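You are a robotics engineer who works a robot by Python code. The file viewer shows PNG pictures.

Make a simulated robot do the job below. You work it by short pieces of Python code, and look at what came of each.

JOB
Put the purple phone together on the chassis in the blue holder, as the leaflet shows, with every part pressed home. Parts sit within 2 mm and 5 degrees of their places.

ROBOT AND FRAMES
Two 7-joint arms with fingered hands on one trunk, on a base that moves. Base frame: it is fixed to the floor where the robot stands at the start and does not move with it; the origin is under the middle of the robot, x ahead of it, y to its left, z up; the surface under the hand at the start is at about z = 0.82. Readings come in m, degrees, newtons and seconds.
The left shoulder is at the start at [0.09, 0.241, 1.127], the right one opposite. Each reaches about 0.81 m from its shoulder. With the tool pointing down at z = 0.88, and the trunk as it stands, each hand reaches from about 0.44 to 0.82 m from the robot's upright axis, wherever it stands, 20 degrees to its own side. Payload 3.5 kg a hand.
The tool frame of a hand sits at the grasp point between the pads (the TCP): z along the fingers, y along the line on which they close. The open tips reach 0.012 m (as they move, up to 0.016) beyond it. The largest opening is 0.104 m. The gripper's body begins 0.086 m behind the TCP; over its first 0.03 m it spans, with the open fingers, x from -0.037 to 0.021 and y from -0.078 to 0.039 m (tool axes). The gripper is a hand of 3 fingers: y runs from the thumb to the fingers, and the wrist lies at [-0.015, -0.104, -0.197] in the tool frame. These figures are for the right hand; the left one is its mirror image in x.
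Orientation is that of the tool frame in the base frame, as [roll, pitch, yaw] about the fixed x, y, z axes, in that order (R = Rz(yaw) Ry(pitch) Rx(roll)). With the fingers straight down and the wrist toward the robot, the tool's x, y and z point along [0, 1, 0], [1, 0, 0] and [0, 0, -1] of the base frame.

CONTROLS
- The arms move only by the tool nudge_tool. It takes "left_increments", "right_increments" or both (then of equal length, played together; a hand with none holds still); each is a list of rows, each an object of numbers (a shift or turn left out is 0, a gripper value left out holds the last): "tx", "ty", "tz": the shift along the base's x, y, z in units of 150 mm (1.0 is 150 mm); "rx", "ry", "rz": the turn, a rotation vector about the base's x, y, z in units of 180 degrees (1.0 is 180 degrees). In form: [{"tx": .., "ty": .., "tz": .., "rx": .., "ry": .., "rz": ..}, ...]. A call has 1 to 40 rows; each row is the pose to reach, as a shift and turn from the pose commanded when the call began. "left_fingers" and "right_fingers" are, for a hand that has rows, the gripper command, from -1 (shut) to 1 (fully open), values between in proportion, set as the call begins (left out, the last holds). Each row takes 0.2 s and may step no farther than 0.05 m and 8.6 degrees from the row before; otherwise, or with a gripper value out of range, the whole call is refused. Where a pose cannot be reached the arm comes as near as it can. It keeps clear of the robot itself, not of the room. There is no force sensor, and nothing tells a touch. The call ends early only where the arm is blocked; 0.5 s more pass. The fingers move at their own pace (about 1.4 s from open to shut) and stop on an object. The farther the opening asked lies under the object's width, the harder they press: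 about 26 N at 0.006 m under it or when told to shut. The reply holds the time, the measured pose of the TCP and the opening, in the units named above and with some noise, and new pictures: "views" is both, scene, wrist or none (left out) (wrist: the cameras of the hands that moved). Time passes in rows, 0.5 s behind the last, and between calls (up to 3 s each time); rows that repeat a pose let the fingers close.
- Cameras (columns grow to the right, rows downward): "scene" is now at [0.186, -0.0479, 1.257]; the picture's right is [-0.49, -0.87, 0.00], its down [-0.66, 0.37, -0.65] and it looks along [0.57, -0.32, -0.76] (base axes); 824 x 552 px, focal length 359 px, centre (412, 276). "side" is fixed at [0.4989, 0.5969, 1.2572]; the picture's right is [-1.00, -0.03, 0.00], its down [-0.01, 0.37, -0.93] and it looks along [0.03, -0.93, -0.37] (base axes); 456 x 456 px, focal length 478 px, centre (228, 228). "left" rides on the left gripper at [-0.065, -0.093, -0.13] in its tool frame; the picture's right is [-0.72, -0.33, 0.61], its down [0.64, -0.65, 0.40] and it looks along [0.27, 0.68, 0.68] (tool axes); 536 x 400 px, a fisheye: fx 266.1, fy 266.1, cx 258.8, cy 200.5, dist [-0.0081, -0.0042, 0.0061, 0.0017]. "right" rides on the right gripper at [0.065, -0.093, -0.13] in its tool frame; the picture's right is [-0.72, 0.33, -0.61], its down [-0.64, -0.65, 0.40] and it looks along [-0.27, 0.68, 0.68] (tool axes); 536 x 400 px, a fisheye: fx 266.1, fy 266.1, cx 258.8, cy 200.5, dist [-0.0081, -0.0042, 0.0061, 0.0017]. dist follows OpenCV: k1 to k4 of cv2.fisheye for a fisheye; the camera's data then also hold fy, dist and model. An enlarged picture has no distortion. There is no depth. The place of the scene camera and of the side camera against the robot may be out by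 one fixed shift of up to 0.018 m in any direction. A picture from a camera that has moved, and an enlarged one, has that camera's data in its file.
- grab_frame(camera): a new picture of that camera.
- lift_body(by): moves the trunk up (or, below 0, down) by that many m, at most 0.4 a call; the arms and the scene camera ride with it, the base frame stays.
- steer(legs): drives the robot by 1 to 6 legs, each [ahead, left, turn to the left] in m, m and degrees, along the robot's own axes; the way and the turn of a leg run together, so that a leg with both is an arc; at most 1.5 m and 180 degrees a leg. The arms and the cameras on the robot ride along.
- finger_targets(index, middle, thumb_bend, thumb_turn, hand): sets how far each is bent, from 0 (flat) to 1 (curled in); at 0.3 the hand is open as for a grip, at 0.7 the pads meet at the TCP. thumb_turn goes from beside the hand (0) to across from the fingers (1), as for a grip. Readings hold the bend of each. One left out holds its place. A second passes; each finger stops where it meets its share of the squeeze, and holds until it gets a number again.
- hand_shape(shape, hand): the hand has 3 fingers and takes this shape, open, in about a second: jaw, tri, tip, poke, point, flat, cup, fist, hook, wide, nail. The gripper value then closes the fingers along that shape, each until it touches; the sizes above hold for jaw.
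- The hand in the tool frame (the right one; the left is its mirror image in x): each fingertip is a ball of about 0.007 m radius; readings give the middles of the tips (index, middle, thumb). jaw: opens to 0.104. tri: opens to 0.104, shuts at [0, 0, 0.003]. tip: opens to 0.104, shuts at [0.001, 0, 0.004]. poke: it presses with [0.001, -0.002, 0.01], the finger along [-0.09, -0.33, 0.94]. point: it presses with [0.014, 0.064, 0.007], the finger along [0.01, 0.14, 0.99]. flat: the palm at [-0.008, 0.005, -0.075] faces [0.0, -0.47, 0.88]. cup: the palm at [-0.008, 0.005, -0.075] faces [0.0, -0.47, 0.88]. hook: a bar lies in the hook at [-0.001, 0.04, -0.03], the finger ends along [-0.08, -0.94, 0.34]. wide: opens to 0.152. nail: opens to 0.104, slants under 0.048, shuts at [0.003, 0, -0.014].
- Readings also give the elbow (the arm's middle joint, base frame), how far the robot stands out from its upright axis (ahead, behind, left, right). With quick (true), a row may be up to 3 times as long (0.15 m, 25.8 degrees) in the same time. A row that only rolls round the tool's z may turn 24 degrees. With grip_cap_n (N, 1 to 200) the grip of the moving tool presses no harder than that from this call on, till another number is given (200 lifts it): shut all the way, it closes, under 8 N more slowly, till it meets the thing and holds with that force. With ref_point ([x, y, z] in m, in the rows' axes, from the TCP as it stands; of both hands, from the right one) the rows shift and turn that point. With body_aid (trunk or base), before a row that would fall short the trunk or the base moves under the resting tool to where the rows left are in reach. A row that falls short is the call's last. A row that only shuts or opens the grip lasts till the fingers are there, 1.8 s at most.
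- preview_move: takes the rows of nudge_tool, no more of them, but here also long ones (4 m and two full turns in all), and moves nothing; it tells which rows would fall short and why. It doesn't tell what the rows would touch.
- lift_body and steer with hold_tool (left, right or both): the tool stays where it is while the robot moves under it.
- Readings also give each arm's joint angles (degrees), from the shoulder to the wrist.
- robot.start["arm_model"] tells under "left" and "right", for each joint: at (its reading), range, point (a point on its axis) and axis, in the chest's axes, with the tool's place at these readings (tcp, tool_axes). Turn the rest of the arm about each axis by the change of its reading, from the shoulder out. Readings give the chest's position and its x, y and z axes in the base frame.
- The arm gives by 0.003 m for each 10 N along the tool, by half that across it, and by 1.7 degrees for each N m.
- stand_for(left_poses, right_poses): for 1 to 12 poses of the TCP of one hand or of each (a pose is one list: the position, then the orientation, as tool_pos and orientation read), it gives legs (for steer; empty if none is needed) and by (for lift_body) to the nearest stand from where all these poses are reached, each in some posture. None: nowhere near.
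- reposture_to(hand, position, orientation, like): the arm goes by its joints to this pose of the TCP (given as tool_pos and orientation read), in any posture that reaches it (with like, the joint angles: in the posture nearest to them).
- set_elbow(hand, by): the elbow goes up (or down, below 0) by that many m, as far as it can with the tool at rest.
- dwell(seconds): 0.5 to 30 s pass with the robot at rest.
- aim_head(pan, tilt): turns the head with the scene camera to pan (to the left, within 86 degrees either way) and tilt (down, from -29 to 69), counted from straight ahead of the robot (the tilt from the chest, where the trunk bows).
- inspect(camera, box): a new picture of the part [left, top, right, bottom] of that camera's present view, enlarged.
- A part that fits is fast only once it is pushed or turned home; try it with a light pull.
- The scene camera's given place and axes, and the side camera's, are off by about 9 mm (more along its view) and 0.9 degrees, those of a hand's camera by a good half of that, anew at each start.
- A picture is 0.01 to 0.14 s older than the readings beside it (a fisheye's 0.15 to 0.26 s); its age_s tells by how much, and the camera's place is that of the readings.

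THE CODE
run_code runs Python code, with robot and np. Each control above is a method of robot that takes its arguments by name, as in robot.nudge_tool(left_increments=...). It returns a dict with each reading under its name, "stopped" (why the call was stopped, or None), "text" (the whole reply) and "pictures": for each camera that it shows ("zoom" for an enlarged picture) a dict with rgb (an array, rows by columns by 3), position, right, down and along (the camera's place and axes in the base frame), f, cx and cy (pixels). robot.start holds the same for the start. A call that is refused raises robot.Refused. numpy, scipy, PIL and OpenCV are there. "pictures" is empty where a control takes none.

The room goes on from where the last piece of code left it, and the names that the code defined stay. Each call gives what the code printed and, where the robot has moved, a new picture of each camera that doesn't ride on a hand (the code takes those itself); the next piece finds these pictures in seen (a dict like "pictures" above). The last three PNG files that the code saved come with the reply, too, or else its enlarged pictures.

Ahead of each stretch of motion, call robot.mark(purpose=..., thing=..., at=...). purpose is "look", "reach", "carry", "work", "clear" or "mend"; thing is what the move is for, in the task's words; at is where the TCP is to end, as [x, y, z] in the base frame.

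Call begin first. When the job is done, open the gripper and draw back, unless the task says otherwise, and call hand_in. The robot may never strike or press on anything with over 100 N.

Request:
begin()

```text
The code runs in /workdir/runs/start0.
time_s: 0.0
left_tool_pos: [0.4712, 0.0327, 1.2321]
left_orientation: [179.9, -0.1, 89.9]
left_grip_width: 0.1034
left_shape: jaw
left_bend: [0.3, 0.3, 0.3, 0.97]
left_fingertips: [[-0.0061, 0.0576, 0.0031], [0.0109, 0.059, 0.0033], [0.0005, -0.0586, 0.002]]
left_joint angles: [128.4, 12.6, -62.2, 89.3, 79.0, -115.2, 71.9]
left_elbow: [0.3514, 0.2827, 1.2758]
right_tool_pos: [0.4639, -0.3262, 1.0884]
right_orientation: [-179.9, 0.0, 89.9]
right_grip_width: 0.1036
right_shape: jaw
right_bend: [0.3, 0.3, 0.3, 0.97]
right_fingertips: [[0.0053, 0.0576, 0.0031], [-0.011, 0.0584, 0.0039], [-0.0004, -0.0595, 0.0019]]
right_joint angles: [73.6, 56.7, -17.2, 122.8, 69.5, -115.1, 40.6]
right_elbow: [0.2534, -0.4879, 1.0732]
trunk travel left (down, up): [-0.225, 0.529]
robot x, y, heading: [0.0028, 0.0006, 0.1]
stands out: [0.548, 0.24, 0.351, 0.566]
chest position: [0.0701, -0.0006, 1.131]
chest axes: [[0.9807, 0.0, -0.1953], [0.0, 1.0, 0.0], [0.1953, 0.0, 0.9807]]
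head pan, tilt: [-29.3, 49.2]
at 0 s; pictures: scene, side
```

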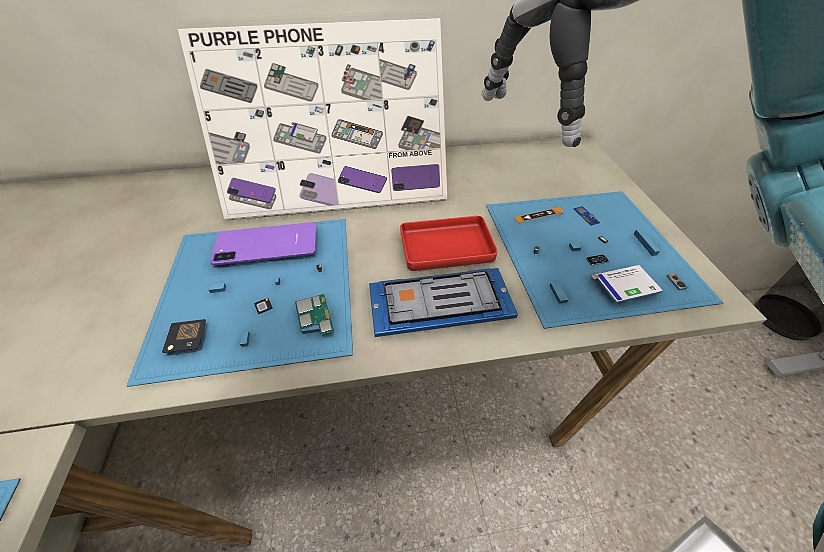

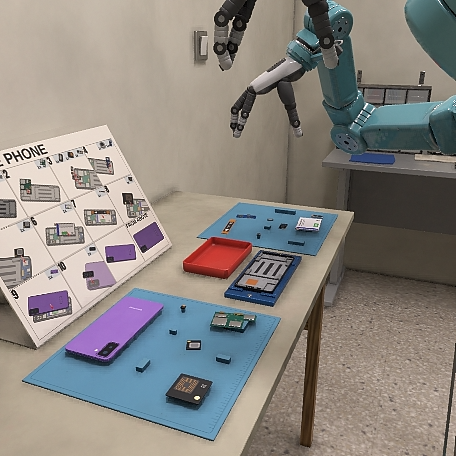

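```python
from PIL import Image
import cv2, os
print(robot.start.keys())
def save(p,name,scale=1):
    im=Image.fromarray(p['rgb'] if isinstance(p,dict) else p)
    if scale!=1: im=im.resize((int(im.width*scale),int(im.height*scale)),Image.LANCZOS)
    im.save(name)
r=robot.inspect(camera='scene',box=[175,15,450,225])
print(r['text']); print({k:(v if k!='rgb' else v.shape) for k,v in r['pictures']['zoom'].items()})
save(r['pictures']['zoom'],'leaf.png')
```

```text
dict_keys(['stopped', 'text', 'time_s', 'left_tool_pos', 'left_orientation', 'left_grip_width', 'left_shape', 'left_bend', 'left_fingertips', 'left_joint angles', 'left_elbow', 'right_tool_pos', 'right_orientation', 'right_grip_width', 'right_shape', 'right_bend', 'right_fingertips', 'right_joint angles', 'right_elbow', 'trunk travel left (down, up)', 'robot x, y, heading', 'stands out', 'chest position', 'chest axes', 'head pan, tilt', 'pictures', 'arm_model'])
2.63 times; it has an f, cx and cy of its own
{'position': array([ 0.186 , -0.0479,  1.257 ]), 'right': array([-0.4886, -0.8725,  0.    ]), 'down': array([-0.6602,  0.3697, -0.6538]), 'along': array([ 0.5704, -0.3195, -0.7567]), 'f': 942.9, 'cx': 673.5, 'cy': 686.1, 'age_s': 0.105, 'rgb': (552, 824, 3)}
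at 0 s; pictures: leaf.png
```

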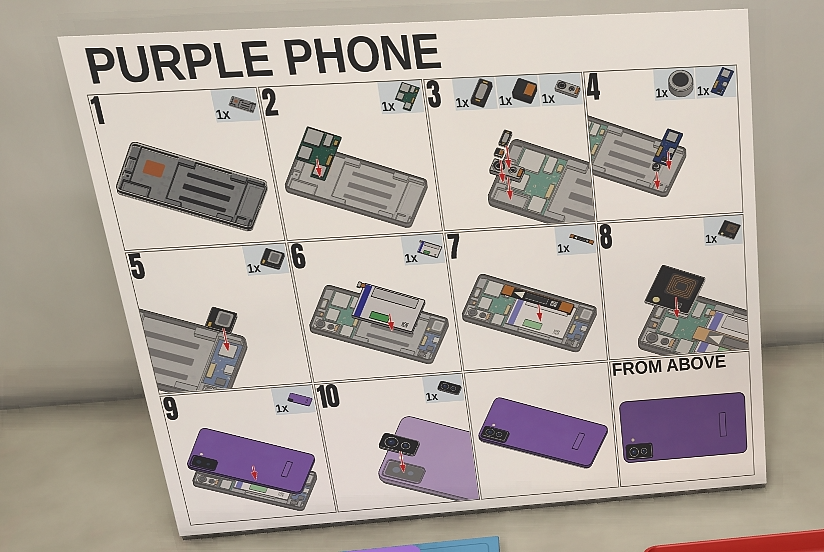

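```python
def zoom(cam,box,name=None):
    r=robot.inspect(camera=cam,box=[int(b) for b in box])
    p=r['pictures']['zoom']
    if name: save(p,name)
    return p
z1=zoom('scene',[185,40,325,115],'a.png')
z2=zoom('scene',[310,32,450,112],'b.png')
z3=zoom('scene',[195,98,335,168],'c.png')
print(z1['f'])
```

```text
2111.2
at 0 s; pictures: a.png, b.png, c.png
```

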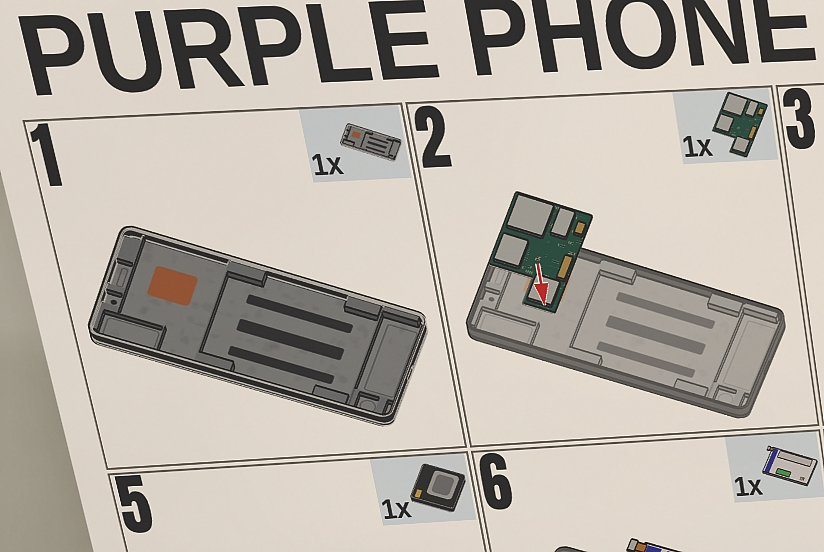

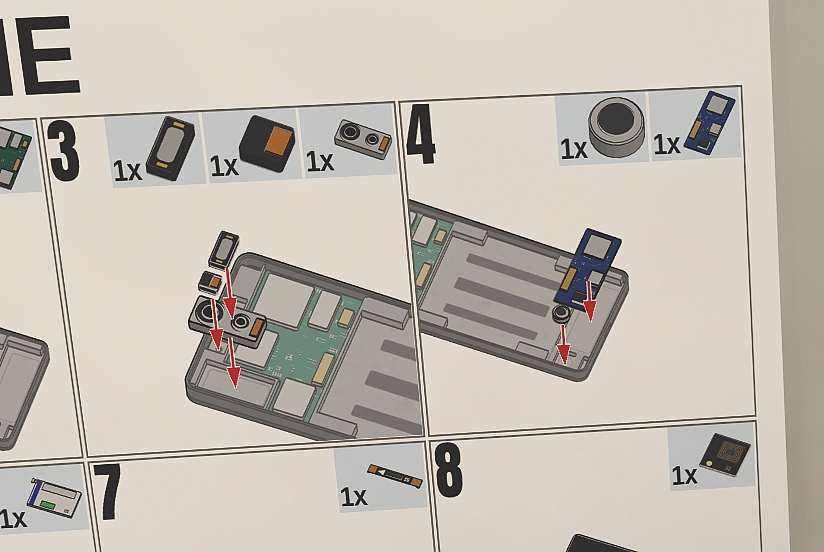

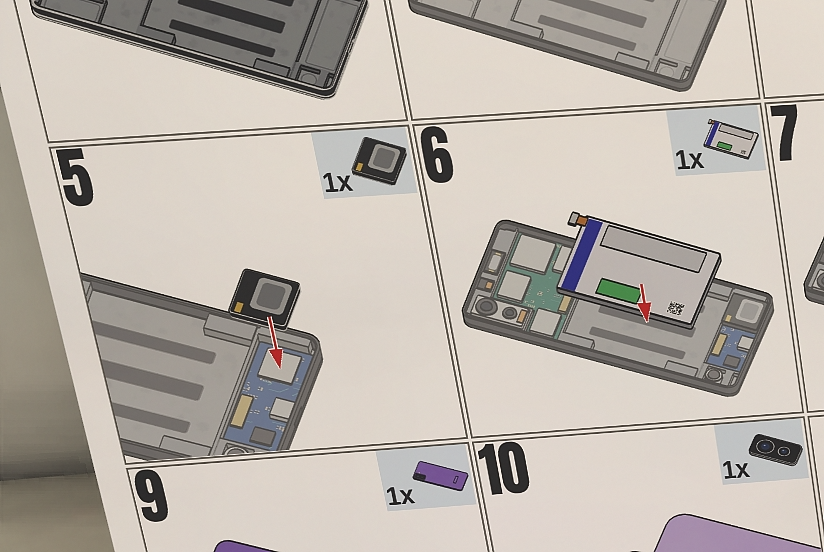

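```python
z1=zoom('scene',[315,92,450,165],'a.png')
z2=zoom('scene',[205,150,345,222],'b.png')
z3=zoom('scene',[320,140,455,212],'c.png')
```

```text
at 0 s; pictures: a.png, b.png, c.png
```

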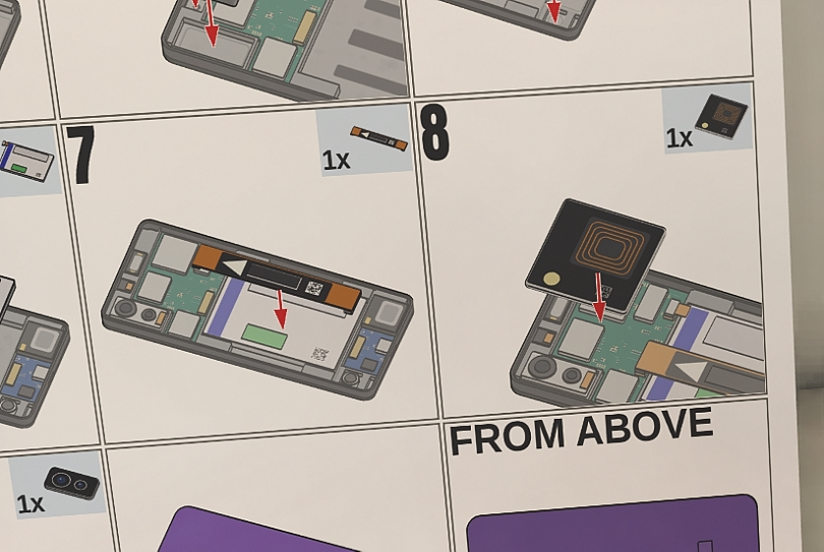

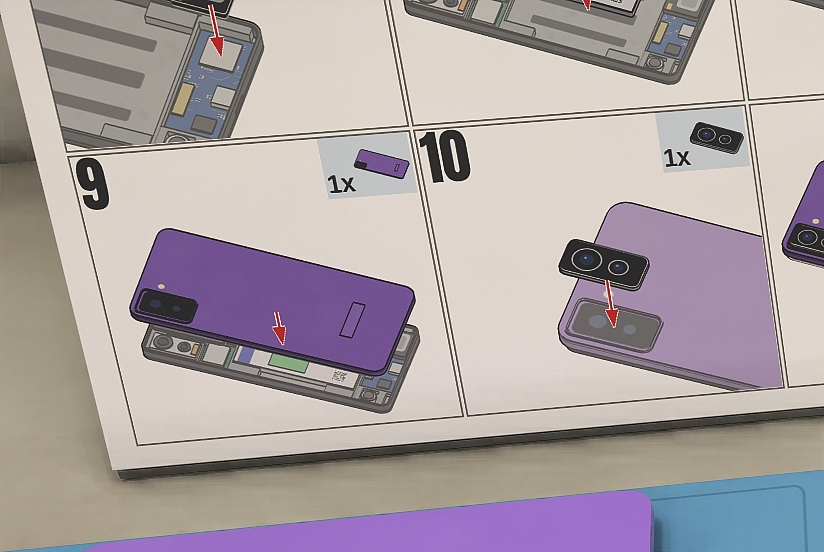

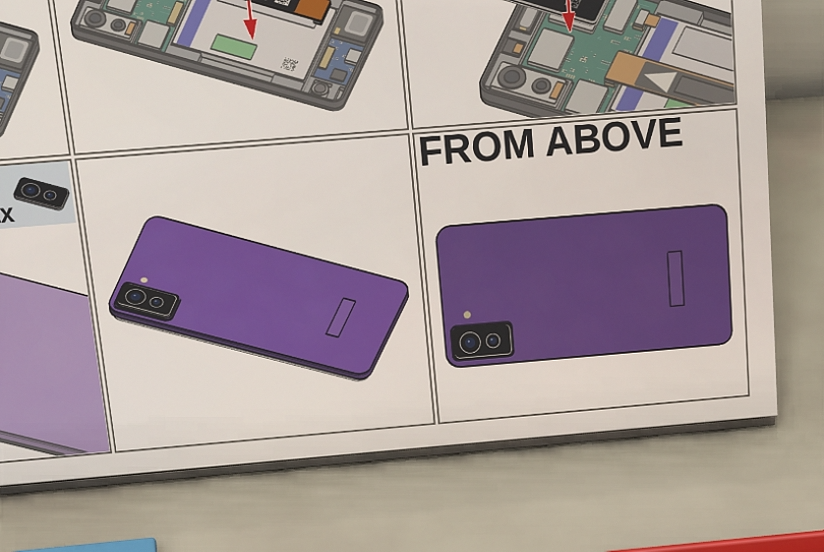

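```python
z1=zoom('scene',[120,210,370,390],'a.png')
z2=zoom('scene',[360,240,525,345],'b.png')
z3=zoom('scene',[490,185,730,335],'c.png')
```

```text
at 0 s; pictures: a.png, b.png, c.png
```

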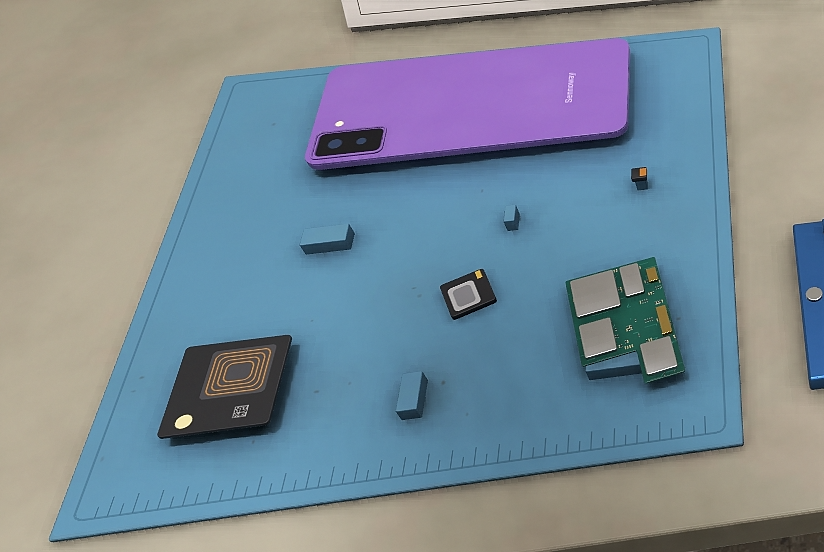

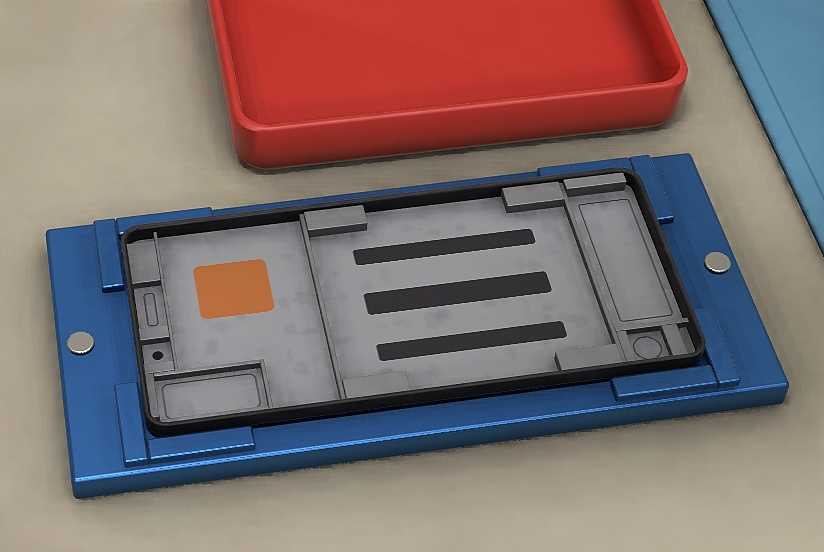

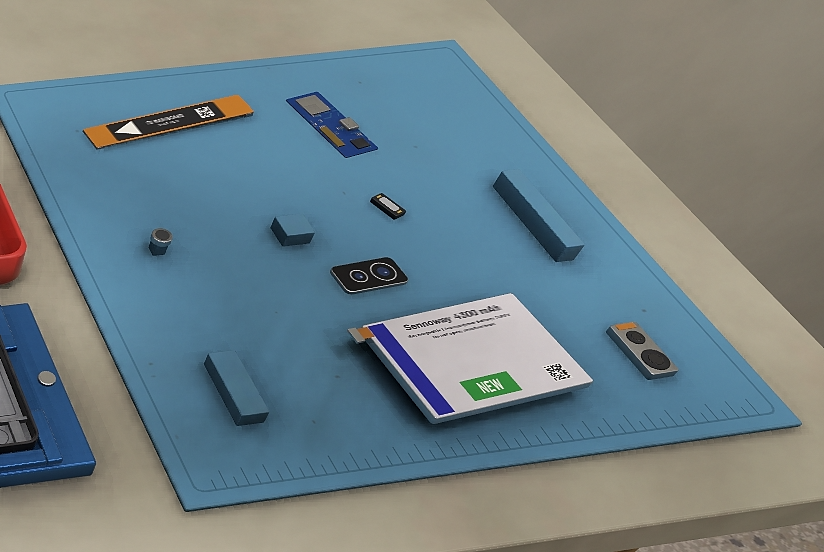

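```python
z1=zoom('scene',[372,275,452,330],'a.png')
z2=zoom('scene',[440,262,520,320],'b.png')
z3=zoom('side',[215,240,315,315],'c.png')
print(z1['f'],z2['f'],z3['f'])
print(robot.start['arm_model'])
```

```text
3600.0 3413.8 2180.2
{'left': {'at': [128.39, 12.55, -62.18, 89.26, 78.99, -115.17, 71.87], 'range': [[-66.0, 170.0], [-23.0, 147.0], [-147.0, 147.0], [2.0, 144.0], [-164.0, 164.0], [-115.0, 115.0], [-172.0, 172.0]], 'point': [[0.02, 0.1735, 0.0], [0.02, 0.2405, 0.0], [0.0892, 0.2602, 0.0548], [0.2468, 0.2813, 0.1967], [0.2573, 0.2112, 0.2579], [0.2328, 0.0483, 0.3512], [0.2739, 0.0483, 0.3146]], 'axis': [[0.0, -1.0, 0.0], [-0.6209, 0.0, 0.7839], [-0.7651, -0.2173, -0.6061], [0.6287, -0.4556, -0.6303], [0.1292, 0.8604, -0.493], [-0.6326, -0.3113, -0.7091], [-0.7461, -0.0007, 0.6659]], 'slides': [False, False, False, False, False, False, False], 'tcp': [0.3738, 0.0333, 0.1781], 'tool_axes': [[-0.0006, 1.0, 0.0003], [0.9808, 0.0006, 0.1951], [0.1951, 0.0004, -0.9808]]}, 'right': {'at': [73.56, 56.72, -17.21, 122.81, 69.5, -115.09, 40.58], 'range': [[-66.0, 170.0], [-23.0, 147.0], [-147.0, 147.0], [2.0, 144.0], [-164.0, 164.0], [-115.0, 115.0], [-172.0, 172.0]], 'point': [[0.02, -0.1735, 0.0], [0.02, -0.2405, 0.0], [0.0676, -0.3162, -0.0141], [0.1933, -0.488, -0.0225], [0.2265, -0.4531, 0.0578], [0.2533, -0.3415, 0.2083], [0.2943, -0.3415, 0.1717]], 'axis': [[0.0, -1.0, 0.0], [-0.283, 0.0, -0.9591], [0.5263, -0.836, -0.1553], [-0.6821, -0.5242, 0.5098], [0.1414, 0.5895, 0.7953], [0.4332, -0.7592, 0.4858], [0.7462, -0.0002, -0.6657]], 'slides': [False, False, False, False, False, False, False], 'tcp': [0.3943, -0.3265, 0.0353], 'tool_axes': [[-0.0002, 1.0, -0.0005], [0.9807, 0.0003, 0.1953], [0.1953, -0.0004, -0.9807]]}}
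at 0 s; pictures: a.png, b.png, c.png
```

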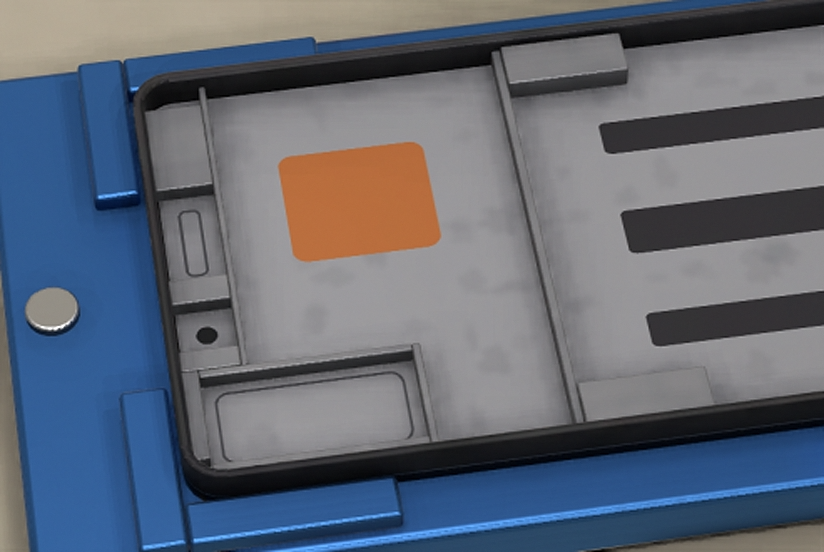

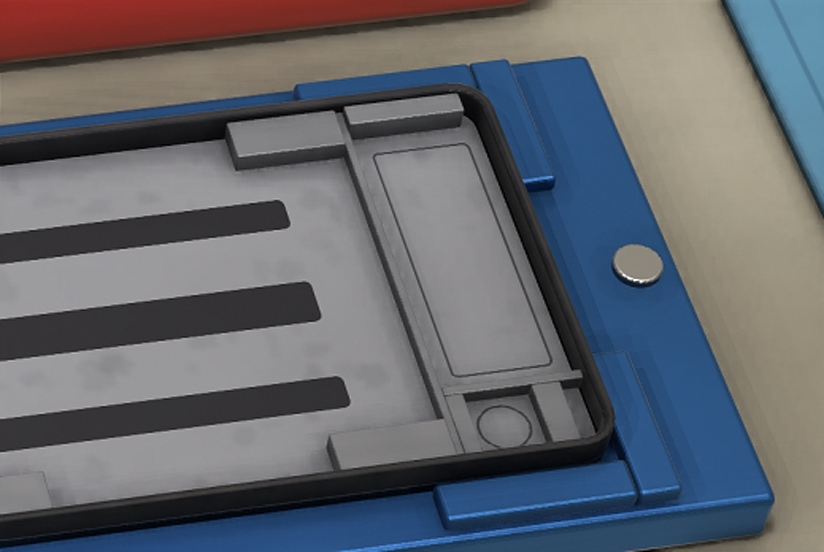

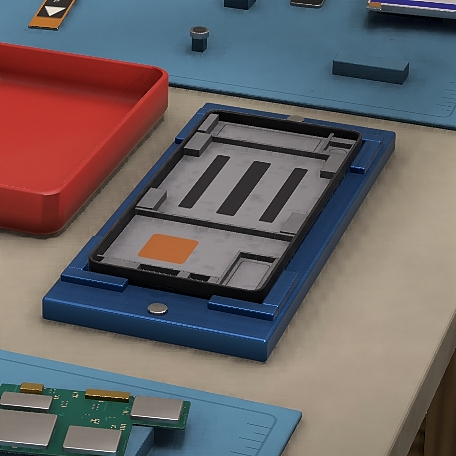

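```python
z1=zoom('side',[140,290,290,420],'a.png')
z2=zoom('side',[205,195,335,260],'b.png')
z3=zoom('side',[50,280,190,380],'c.png')
```

```text
at 0 s; pictures: a.png, b.png, c.png
```

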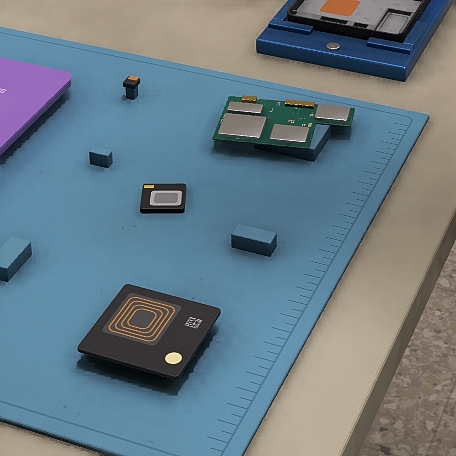

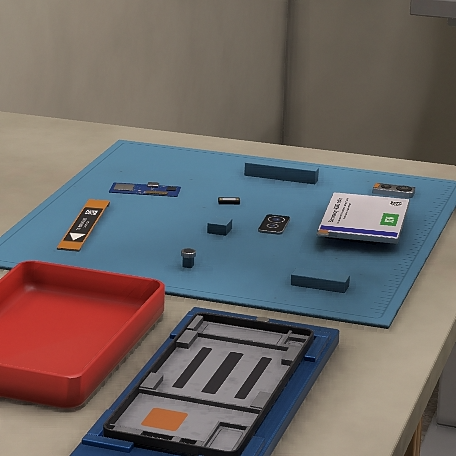

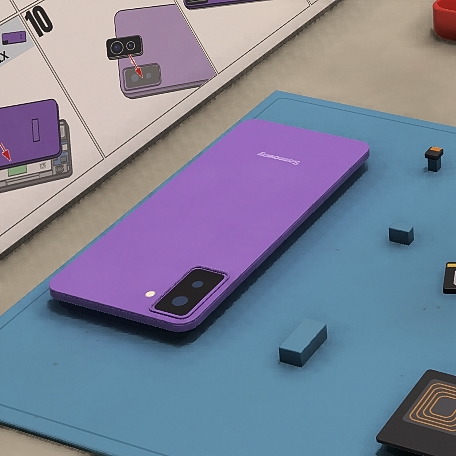

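```python
from scipy.spatial.transform import Rotation as Rot
from scipy.optimize import least_squares
np.set_printoptions(precision=4,suppress=True,linewidth=150)
def camR(p):
    M=np.array([p['right'],p['down'],p['along']],float)
    U,S,Vt=np.linalg.svd(M); return U@Vt   # rows: cam axes in base
def ray(p,uv):
    uv=np.atleast_2d(np.array(uv,float))
    if 'dist' in p and p.get('dist') is not None:
        K=np.array([[p['f'],0,p['cx']],[0,p.get('fy',p['f']),p['cy']],[0,0,1.]])
        n=cv2.fisheye.undistortPoints(uv.reshape(-1,1,2),K,np.array(p['dist'],float)).reshape(-1,2)
    else:
        n=(uv-[p['cx'],p['cy']])/p['f']
    d=np.c_[n,np.ones(len(n))]@camR(p)
    return d/np.linalg.norm(d,axis=1,keepdims=True)
def onz(p,uv,z):
    d=ray(p,uv); o=np.array(p['position'])
    t=(z-o[2])/d[:,2]
    return o+d*t[:,None]
def proj(p,X):
    X=np.atleast_2d(np.array(X,float)); c=(X-np.array(p['position']))@camR(p).T
    if 'dist' in p and p.get('dist') is not None:
        r=np.hypot(c[:,0],c[:,1]); th=np.arctan2(r,c[:,2]); k=p['dist']
        td=th*(1+k[0]*th**2+k[1]*th**4+k[2]*th**6+k[3]*th**8)
        return np.c_[p['cx']+p['f']*td*c[:,0]/np.maximum(r,1e-12),p['cy']+p.get('fy',p['f'])*td*c[:,1]/np.maximum(r,1e-12)]
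    return np.c_[p['cx']+p['f']*c[:,0]/c[:,2],p['cy']+p['f']*c[:,1]/c[:,2]]
def tri(obs):
    A=np.zeros((3,3));b=np.zeros(3);L=[]
    for p,uv in obs:
        d=ray(p,uv)[0];o=np.array(p['position']);M=np.eye(3)-np.outer(d,d);A+=M;b+=M@o;L.append((M,o))
    X=np.linalg.solve(A,b)
    return X,[float(np.linalg.norm(M@(X-o))) for M,o in L]
S0=robot.start['pictures']['scene'];D0=robot.start['pictures']['side']
pts={'matL_nl':((128,386),(213,440)),'matL_nr':((353,355),(281,318)),'matL_fl':((183,235),(22,380)),'matL_fr':((345,219),(137,288)),
'matR_nl':((545,328),(316,254)),'matR_nr':((723,303),(338,218)),'matR_fr':((622,191),(239,203)),'matR_fl':((486,205),(196,237))}
for k,(a,b) in pts.items():
    print(k,tri([(S0,a),(D0,b)]),onz(S0,a,0.82))
for k,a in {'board':(313,315),'fcam':(319,268),'spk':(263,305),'nfc':(185,336),'cover':(265,245),'chassis':(443,297),'flex':(539,215),'sub':(587,215),'ear':(603,239),'vib':(536,249),'lens':(598,260),'batt':(630,283),'rcam':(677,281)}.items():
    print(k,onz(S0,a,0.825))
print(S0['position'],D0['position'])
```

```text
matL_nl (array([0.5283, 0.1713, 0.8239]), [0.0006949443836960306, 0.0006949443836959294]) [[0.5306 0.1734 0.82  ]]
matL_nr (array([ 0.43  , -0.0937,  0.8237]), [0.0007661239174332369, 0.000766123917433204]) [[ 0.4312 -0.0938  0.82  ]]
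matL_fl (array([0.7944, 0.0757, 0.825 ]), [0.0010047261439114544, 0.0010047261439115425]) [[0.7998 0.0772 0.82  ]]
matL_fr (array([ 0.693 , -0.1902,  0.8245]), [0.0005904228961643553, 0.0005904228961642066]) [[ 0.6992 -0.192   0.82  ]]
matR_nl (array([ 0.3358, -0.3471,  0.826 ]), [0.0012390339124858354, 0.0012390339124860217]) [[ 0.3367 -0.3504  0.82  ]]
matR_nr (array([ 0.2381, -0.6291,  0.8081]), [0.0024039254368937624, 0.0024039254368938803]) [[ 0.2386 -0.6163  0.82  ]]
matR_fr (array([ 0.5062, -0.7154,  0.8185]), [0.0008836979455561582, 0.0008836979455561575]) [[ 0.5061 -0.7145  0.82  ]]
matR_fl (array([ 0.605 , -0.4473,  0.8207]), [0.0010738795744986622, 0.0010738795744984913]) [[ 0.6042 -0.4469  0.82  ]]
board [[ 0.5166 -0.068   0.825 ]]
fcam [[ 0.6004 -0.107   0.825 ]]
spk [[ 0.5702 -0.009   0.825 ]]
nfc [[0.5697 0.099  0.825 ]]
cover [[ 0.6967 -0.0441  0.825 ]]
chassis [[ 0.452  -0.2507  0.825 ]]
flex [[ 0.5271 -0.5105  0.825 ]]
sub [[ 0.4834 -0.5887  0.825 ]]
ear [[ 0.4231 -0.5632  0.825 ]]
vib [[ 0.4615 -0.4442  0.825 ]]
lens [[ 0.3918 -0.5161  0.825 ]]
batt [[ 0.3323 -0.5209  0.825 ]]
rcam [[ 0.299  -0.5889  0.825 ]]
[ 0.186  -0.0479  1.257 ] [0.4989 0.5969 1.2572]
at 0 s; pictures: none, as the robot has not moved
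```

```python
import time
rl=robot.grab_frame(camera='left'); rr=robot.grab_frame(camera='right')
print(rl['text']); print({k:(v if k!='rgb' else v.shape) for k,v in rl['pictures']['left'].items()}); print(rl.keys())
save(rl['pictures']['left'],'a.png',1.5); save(rr['pictures']['right'],'b.png',1.5)
L0=rl['pictures']['left'];R0=rr['pictures']['right']
```

```text
taken
{'position': array([ 0.3787, -0.0318,  1.3605]), 'right': array([-0.3246, -0.7199, -0.6136]), 'down': array([-0.653 ,  0.6398, -0.4052]), 'along': array([ 0.6843,  0.2691, -0.6778]), 'f': 266.1, 'cx': 258.8, 'cy': 200.5, 'fy': 266.1, 'dist': array([-0.0081, -0.0042,  0.0061,  0.0017]), 'model': 'fisheye', 'age_s': 0.183, 'rgb': (400, 536, 3)}
dict_keys(['stopped', 'text', 'taken', 'pictures'])
at 0 s; pictures: a.png, b.png
```

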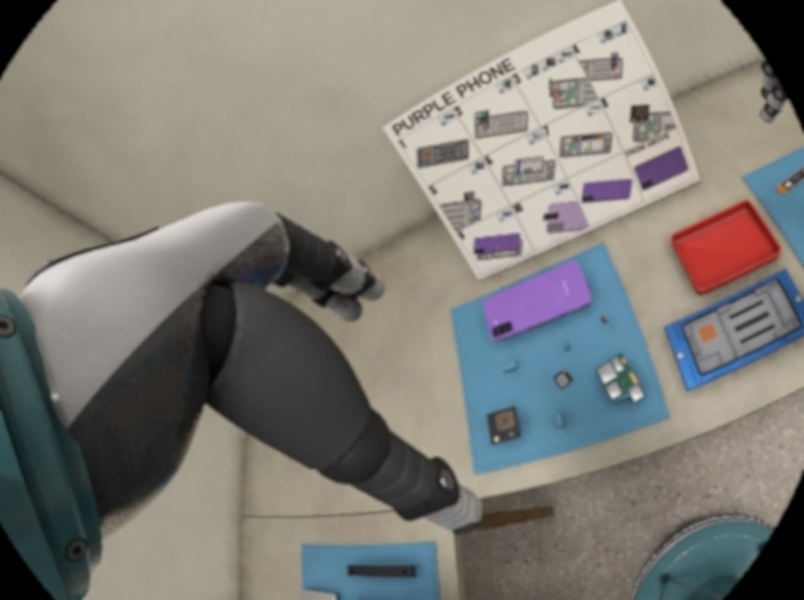

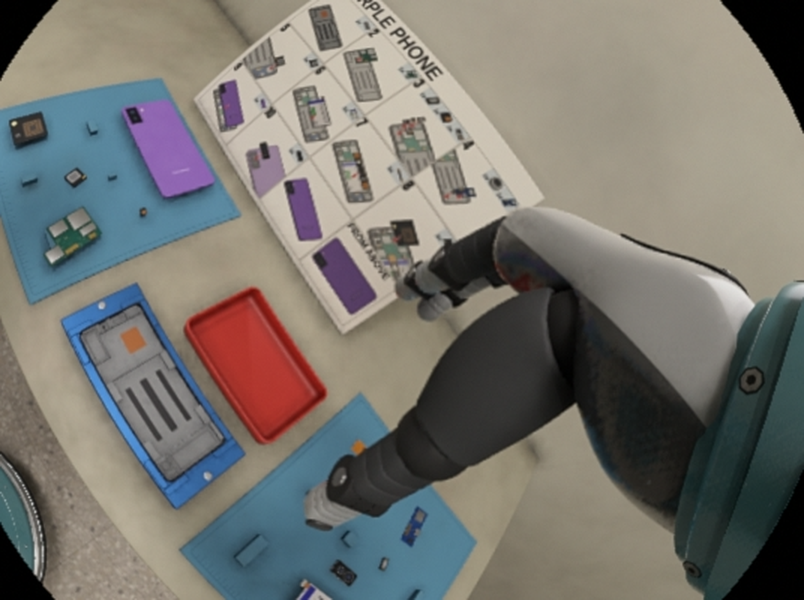

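```python
z1=zoom('right',[35,185,170,345],'a.png')
z2=zoom('left',[370,215,450,285],'b.png')
z3=zoom('right',[190,160,340,360],'c.png')
for z in (z1,z2,z3): print({k:(v if k!='rgb' else v.shape) for k,v in z.items()})
```

```text
{'position': array([ 0.3713, -0.261 ,  1.2183]), 'right': array([ 0.3272, -0.7183,  0.6141]), 'down': array([-0.6525, -0.6417, -0.4029]), 'along': array([ 0.6835, -0.2689, -0.6786]), 'f': 548.4, 'cx': 726.2, 'cy': 54.7, 'age_s': 0.252, 'rgb': (536, 536, 3)}
{'position': array([ 0.3787, -0.0318,  1.3605]), 'right': array([-0.3246, -0.7199, -0.6136]), 'down': array([-0.653 ,  0.6398, -0.4052]), 'along': array([ 0.6843,  0.2691, -0.6778]), 'f': 1123.4, 'cx': -500.3, 'cy': 6.1, 'age_s': 0.183, 'rgb': (536, 536, 3)}
{'position': array([ 0.3713, -0.261 ,  1.2183]), 'right': array([ 0.3272, -0.7183,  0.6141]), 'down': array([-0.6525, -0.6417, -0.4029]), 'along': array([ 0.6835, -0.2689, -0.6786]), 'f': 614.6, 'cx': 249.7, 'cy': 97.2, 'age_s': 0.252, 'rgb': (536, 536, 3)}
at 0 s; pictures: a.png, b.png, c.png
```

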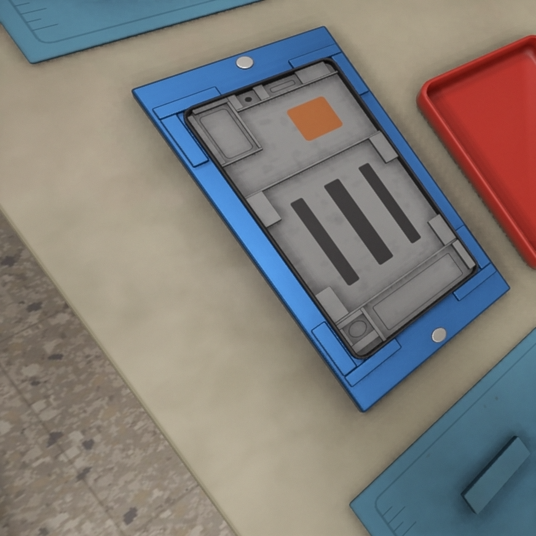

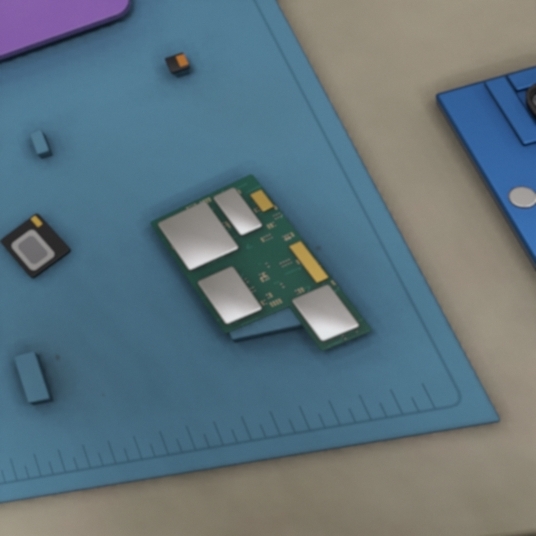

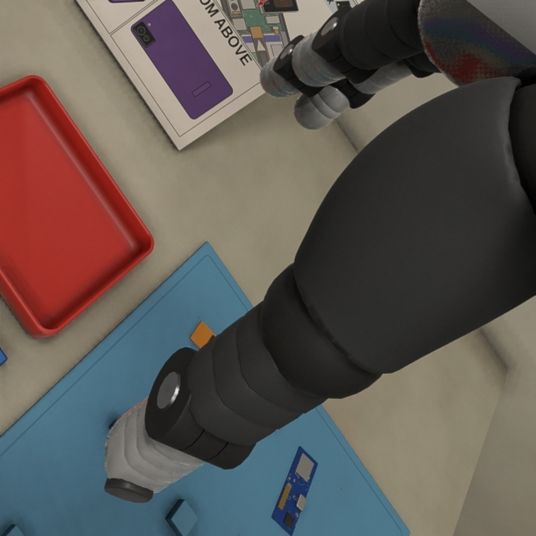

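```python
from PIL import ImageDraw
import pickle
SIZE={'scene':(824,552),'side':(456,456),'left':(536,400),'right':(536,400)}
def grab(cam): 
    p=robot.grab_frame(camera=cam)['pictures'][cam]; p['cam']=cam; return p
def look(cam,X,half=0.03,base=None,name=None):
    p=base or grab(cam)
    X=np.array(X,float)
    P=X+half*np.array([[1,1,0],[1,-1,0],[-1,1,0],[-1,-1,0],[0,0,.5],[0,0,-.5]])
    uv=proj(p,P); W,H=SIZE[cam]
    l,t=uv.min(0); r_,b=uv.max(0)
    box=[max(0,l),max(0,t),min(W,r_),min(H,b)]
    z=zoom(cam,np.round(box),name); z['cam']=cam
    return z
def Rz(a):
    a=np.radians(a); return np.array([[np.cos(a),-np.sin(a),0],[np.sin(a),np.cos(a),0],[0,0,1]])
def ortho(p,c,yaw,w,h,res=0.0001,off=0.0):
    # picture right = direction at angle yaw; picture up = yaw+90
    R=Rz(yaw); nx=int(round(w/res)); ny=int(round(h/res))
    xs=(np.arange(nx)-(nx-1)/2)*res; ys=-(np.arange(ny)-(ny-1)/2)*res
    XX,YY=np.meshgrid(xs,ys)
    P=np.array(c)+XX.reshape(-1,1)*R[:,0]+YY.reshape(-1,1)*R[:,1]
    uv=(proj(p,P)+off).astype(np.float32)
    return cv2.remap(p['rgb'],uv[:,0].reshape(ny,nx),uv[:,1].reshape(ny,nx),cv2.INTER_CUBIC)
def grid(img,res,step=0.01,lab=True):
    im=Image.fromarray(img.copy()); d=ImageDraw.Draw(im); H,W=img.shape[:2]
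    n=int(W*res/2/step)+1
    for i in range(-n,n+1):
        x=(W-1)/2+i*step/res
        d.line([(x,0),(x,8)],fill=(255,255,0)); d.line([(x,H-8),(x,H)],fill=(255,255,0))
        if lab: d.text((x+2,8),'%g'%round(i*step*1000,1),fill=(255,255,0))
    m=int(H*res/2/step)+1
    for j in range(-m,m+1):
        y=(H-1)/2-j*step/res
        d.line([(0,y),(8,y)],fill=(255,255,0)); d.line([(W-8,y),(W,y)],fill=(255,255,0))
        if lab: d.text((10,y-5),'%g'%round(j*step*1000,1),fill=(255,255,0))
        for i in range(-n,n+1):
            x=(W-1)/2+i*step/res
            d.line([(x-2,y),(x+2,y)],fill=(255,0,0)); d.line([(x,y-2),(x,y+2)],fill=(255,0,0))
    return np.array(im)
TY=-110.3
S0['cam']='scene';D0['cam']='side';L0['cam']='left';R0['cam']='right'
zc=look('scene',[0.452,-0.2507,0.835],0.08,S0)
save(grid(ortho(zc,[0.447,-0.247,0.835],TY,0.22,0.11,0.0002),0.0002),'a.png')
zl=zoom('scene',[120,210,370,390]); zr=zoom('scene',[480,185,730,335])
save(grid(ortho(zl,[0.612,-0.01,0.825],TY,0.3,0.3,0.0003),0.0003,0.02),'b.png')
save(grid(ortho(zr,[0.42,-0.53,0.825],TY,0.3,0.3,0.0003),0.0003,0.02),'c.png')
```

```text
at 0 s; pictures: a.png, b.png, c.png
```

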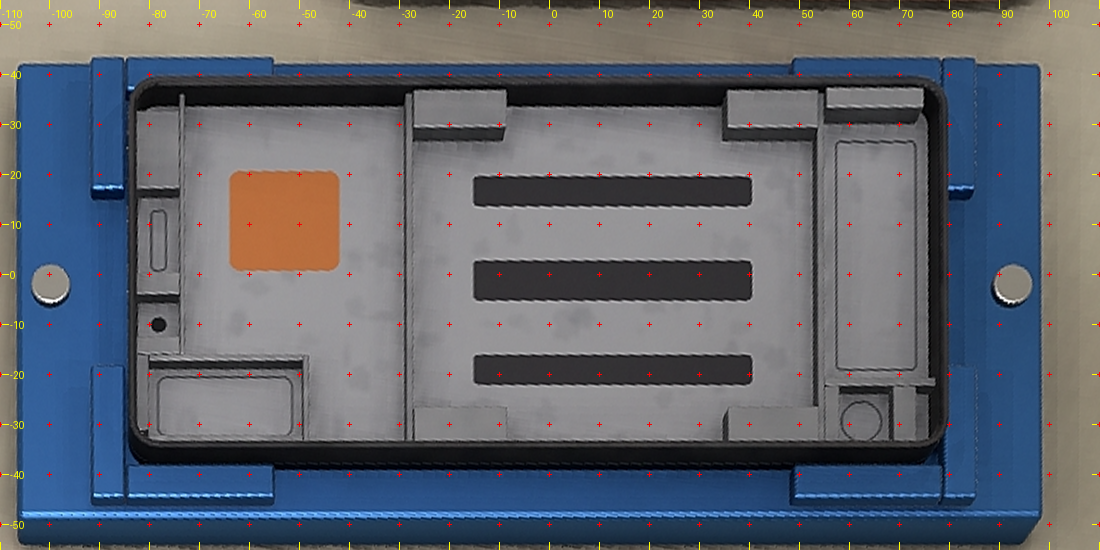

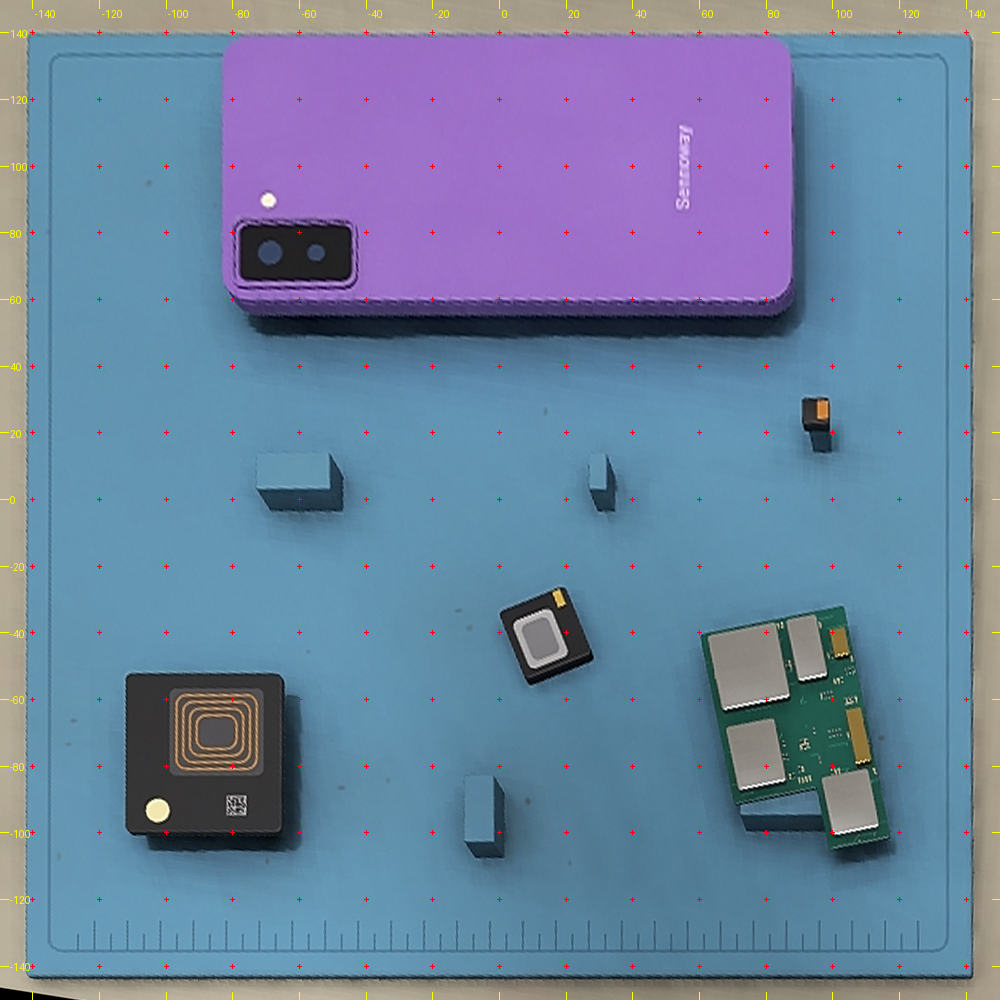

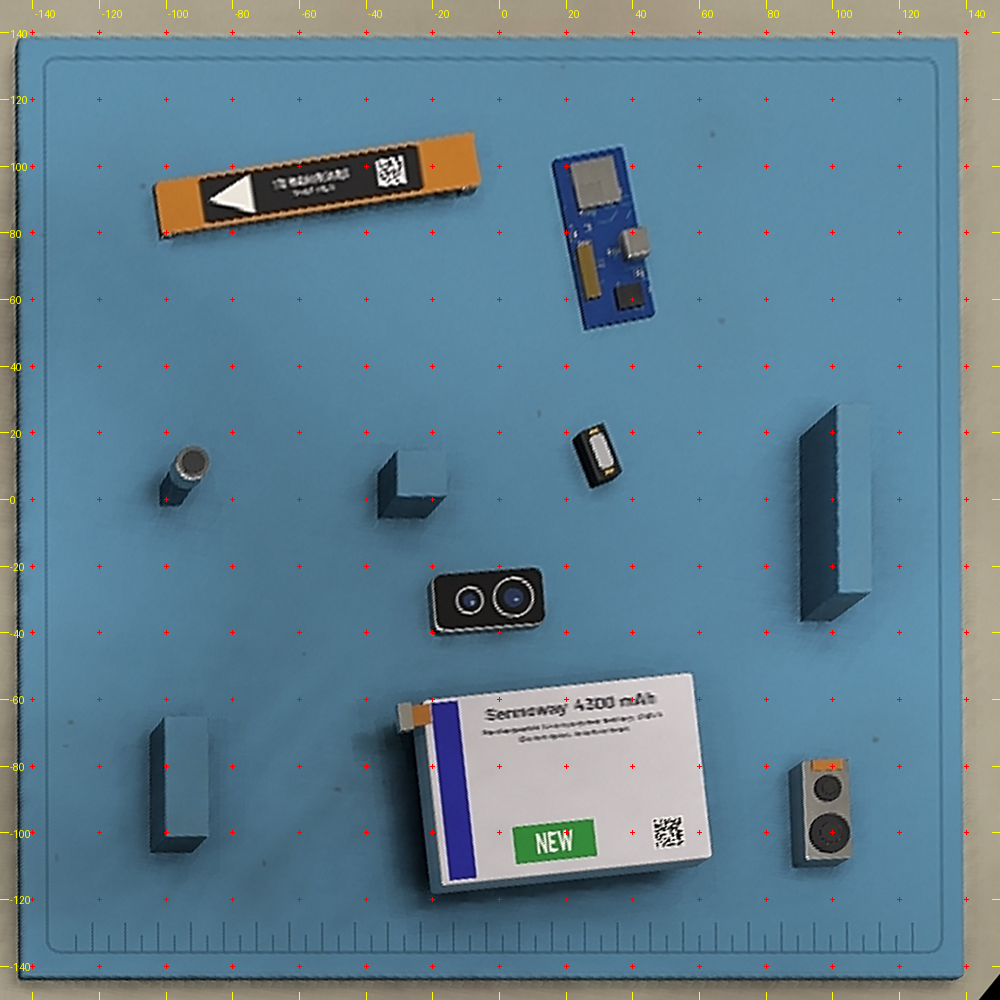

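```python
def o2w(c,xy,z):  # ortho mm coords about centre c -> world
    P=np.array(c,float)+Rz(TY)@np.array([xy[0]/1000,xy[1]/1000,0]); 
    return onz(S0,proj(S0,P),z)[0]
cC=[0.447,-0.247,0.835];cL=[0.612,-0.01,0.825];cR=[0.42,-0.53,0.825]
LM={}
def add(n,c,xy,z,size): LM[n]=dict(X=o2w(c,xy,z),size=size,R=Rz(TY))
add('orange',cC,(-53,10.8),0.835,0.03)
add('stripeL',cC,(-15,-1),0.835,0.022)
add('stripeR',cC,(40.5,-1),0.835,0.022)
add('nfccoil',cL,(-85,-70),0.835,0.03)
add('covwin',cL,(-61,78),0.838,0.036)
add('spk',cL,(12,-42),0.828,0.022)
add('boardc',cL,(88,-62),0.837,0.04)
add('flexarrow',cR,(-80,91),0.826,0.022)
add('lens',cR,(-3,-30),0.826,0.03)
add('new',cR,(16,-103),0.838,0.028)
add('matL_nr',cL,(136,-137),0.824,0.026)
add('matL_nl',cL,(-136,-137),0.824,0.026)
add('matL_fr',cL,(136,134),0.824,0.026)
add('matL_fl',cL,(-136,134),0.824,0.026)
add('matR_nl',cR,(-137,-137),0.824,0.026)
add('matR_nr',cR,(133,-137),0.824,0.026)
add('matR_fr',cR,(133,133),0.824,0.026)
add('matR_fl',cR,(-137,133),0.824,0.026)
def patch(p,X,R,size,res):
    n=int(round(size/res))|1
    xs=(np.arange(n)-(n-1)/2)*res
    XX,YY=np.meshgrid(xs,-xs)
    P=np.array(X)+XX.reshape(-1,1)*R[:,0]+YY.reshape(-1,1)*R[:,1]
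    uv=proj(p,P).astype(np.float32)
    return cv2.remap(p['rgb'],uv[:,0].reshape(n,n),uv[:,1].reshape(n,n),cv2.INTER_LINEAR)
def feat(img,res,s1=0.0003,s2=0.003):
    g=np.log(img.astype(np.float32)+12)
    return cv2.GaussianBlur(g,(0,0),max(s1/res,0.5))-cv2.GaussianBlur(g,(0,0),s2/res)
def match(p,lm,tmpl,res,search,s1=0.0003):
    n=tmpl.shape[0]; k=int(round(search/res))
    big=patch(p,lm['X'],lm['R'],(n+2*k-0.4)*res,res)
    k=(big.shape[0]-n)//2
    m=cv2.matchTemplate(feat(big,res,s1),feat(tmpl,res,s1),cv2.TM_CCOEFF_NORMED)
    j,i=np.unravel_index(np.argmax(m),m.shape); sc=float(m[j,i]); dx=dy=0
    if 0<i<m.shape[1]-1 and 0<j<m.shape[0]-1:
        dx=0.5*(m[j,i-1]-m[j,i+1])/(m[j,i-1]-2*m[j,i]+m[j,i+1]); dy=0.5*(m[j-1,i]-m[j+1,i])/(m[j-1,i]-2*m[j,i]+m[j+1,i])
    else: sc=0
    off=np.array([(i+dx-k)*res,-(j+dy-k)*res])
    P=lm['X']+lm['R'][:,:2]@off
    return proj(p,P)[0],sc,off
BASE0={'scene':S0,'side':D0,'left':L0,'right':R0}
Z0={}
t=time.time()
for n,lm in LM.items():
    for cam,b in BASE0.items():
        uv=proj(b,lm['X'])[0];W,H=SIZE[cam]
        if 8<uv[0]<W-8 and 8<uv[1]<H-8:
            try: Z0[n,cam]=look(cam,lm['X'],0.045,b)
            except robot.Refused as e: print(n,cam,e)
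print(time.time()-t,len(Z0))
for n,lm in LM.items():
    tm=patch(Z0[n,'scene'],lm['X'],lm['R'],lm['size'],0.0003); lm['t']=tm
    s=n
    for cam in ('side','left','right'):
        if (n,cam) in Z0:
            uv,sc,off=match(Z0[n,cam],lm,tm,0.0003,0.03,0.0007)
            s+='  %s %.2f (%.1f %.1f)'%(cam,sc,*(off*1000))
    print(s)
```

```text
39.77928590774536 63
orange  side 0.86 (-1.7 1.6)  left 0.98 (-12.6 6.8)  right 0.98 (-7.7 11.2)
stripeL  side 0.81 (-1.5 1.6)  left 0.97 (-12.8 7.1)  right 0.99 (-7.6 11.7)
stripeR  side 0.89 (-2.9 1.5)  left 0.96 (-13.5 7.3)  right 0.99 (-7.7 12.3)
nfccoil  side 0.96 (0.5 1.5)  left 0.94 (-11.3 4.9)  right 0.94 (-5.1 7.2)
covwin  side 0.91 (-1.5 2.7)  left 0.94 (-12.4 5.3)  right 0.93 (-6.8 7.5)
spk  side 0.58 (0.1 2.0)  left 0.93 (-11.7 5.6)  right 0.92 (-6.7 8.5)
boardc  side 0.73 (-2.2 1.7)  left 0.91 (-11.8 6.2)  right 0.86 (-6.6 9.9)
flexarrow  side 0.97 (-2.0 1.7)  right 0.00 (30.0 16.5)
lens  side 0.93 (-2.2 1.2)  right 0.94 (-7.9 14.3)
new  side 0.91 (-4.8 1.6)
matL_nr  side 0.88 (0.2 1.3)  left 0.88 (-11.7 6.7)  right 0.66 (-6.4 10.3)
matL_nl  side 0.74 (27.1 1.1)  left 0.86 (-11.1 4.9)
matL_fr  side 0.80 (-1.5 2.6)  left 0.96 (-13.5 4.8)  right 0.87 (-9.1 9.8)
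matL_fl  side 0.57 (27.7 3.1)  left 0.98 (-12.9 4.5)  right 0.97 (-7.3 5.9)
matR_nl  side 0.80 (-3.4 1.5)  right 0.87 (-7.1 13.7)
matR_nr  side 0.90 (-4.0 1.8)
matR_fr  side 0.97 (-5.7 1.4)  right 0.98 (-7.1 18.1)
matR_fl  side 0.83 (-5.3 1.9)  left 0.97 (-16.4 5.4)  right 0.93 (-9.0 14.4)
at 0 s; pictures: 086_zoom.png, 087_zoom.png, 088_zoom.png
```

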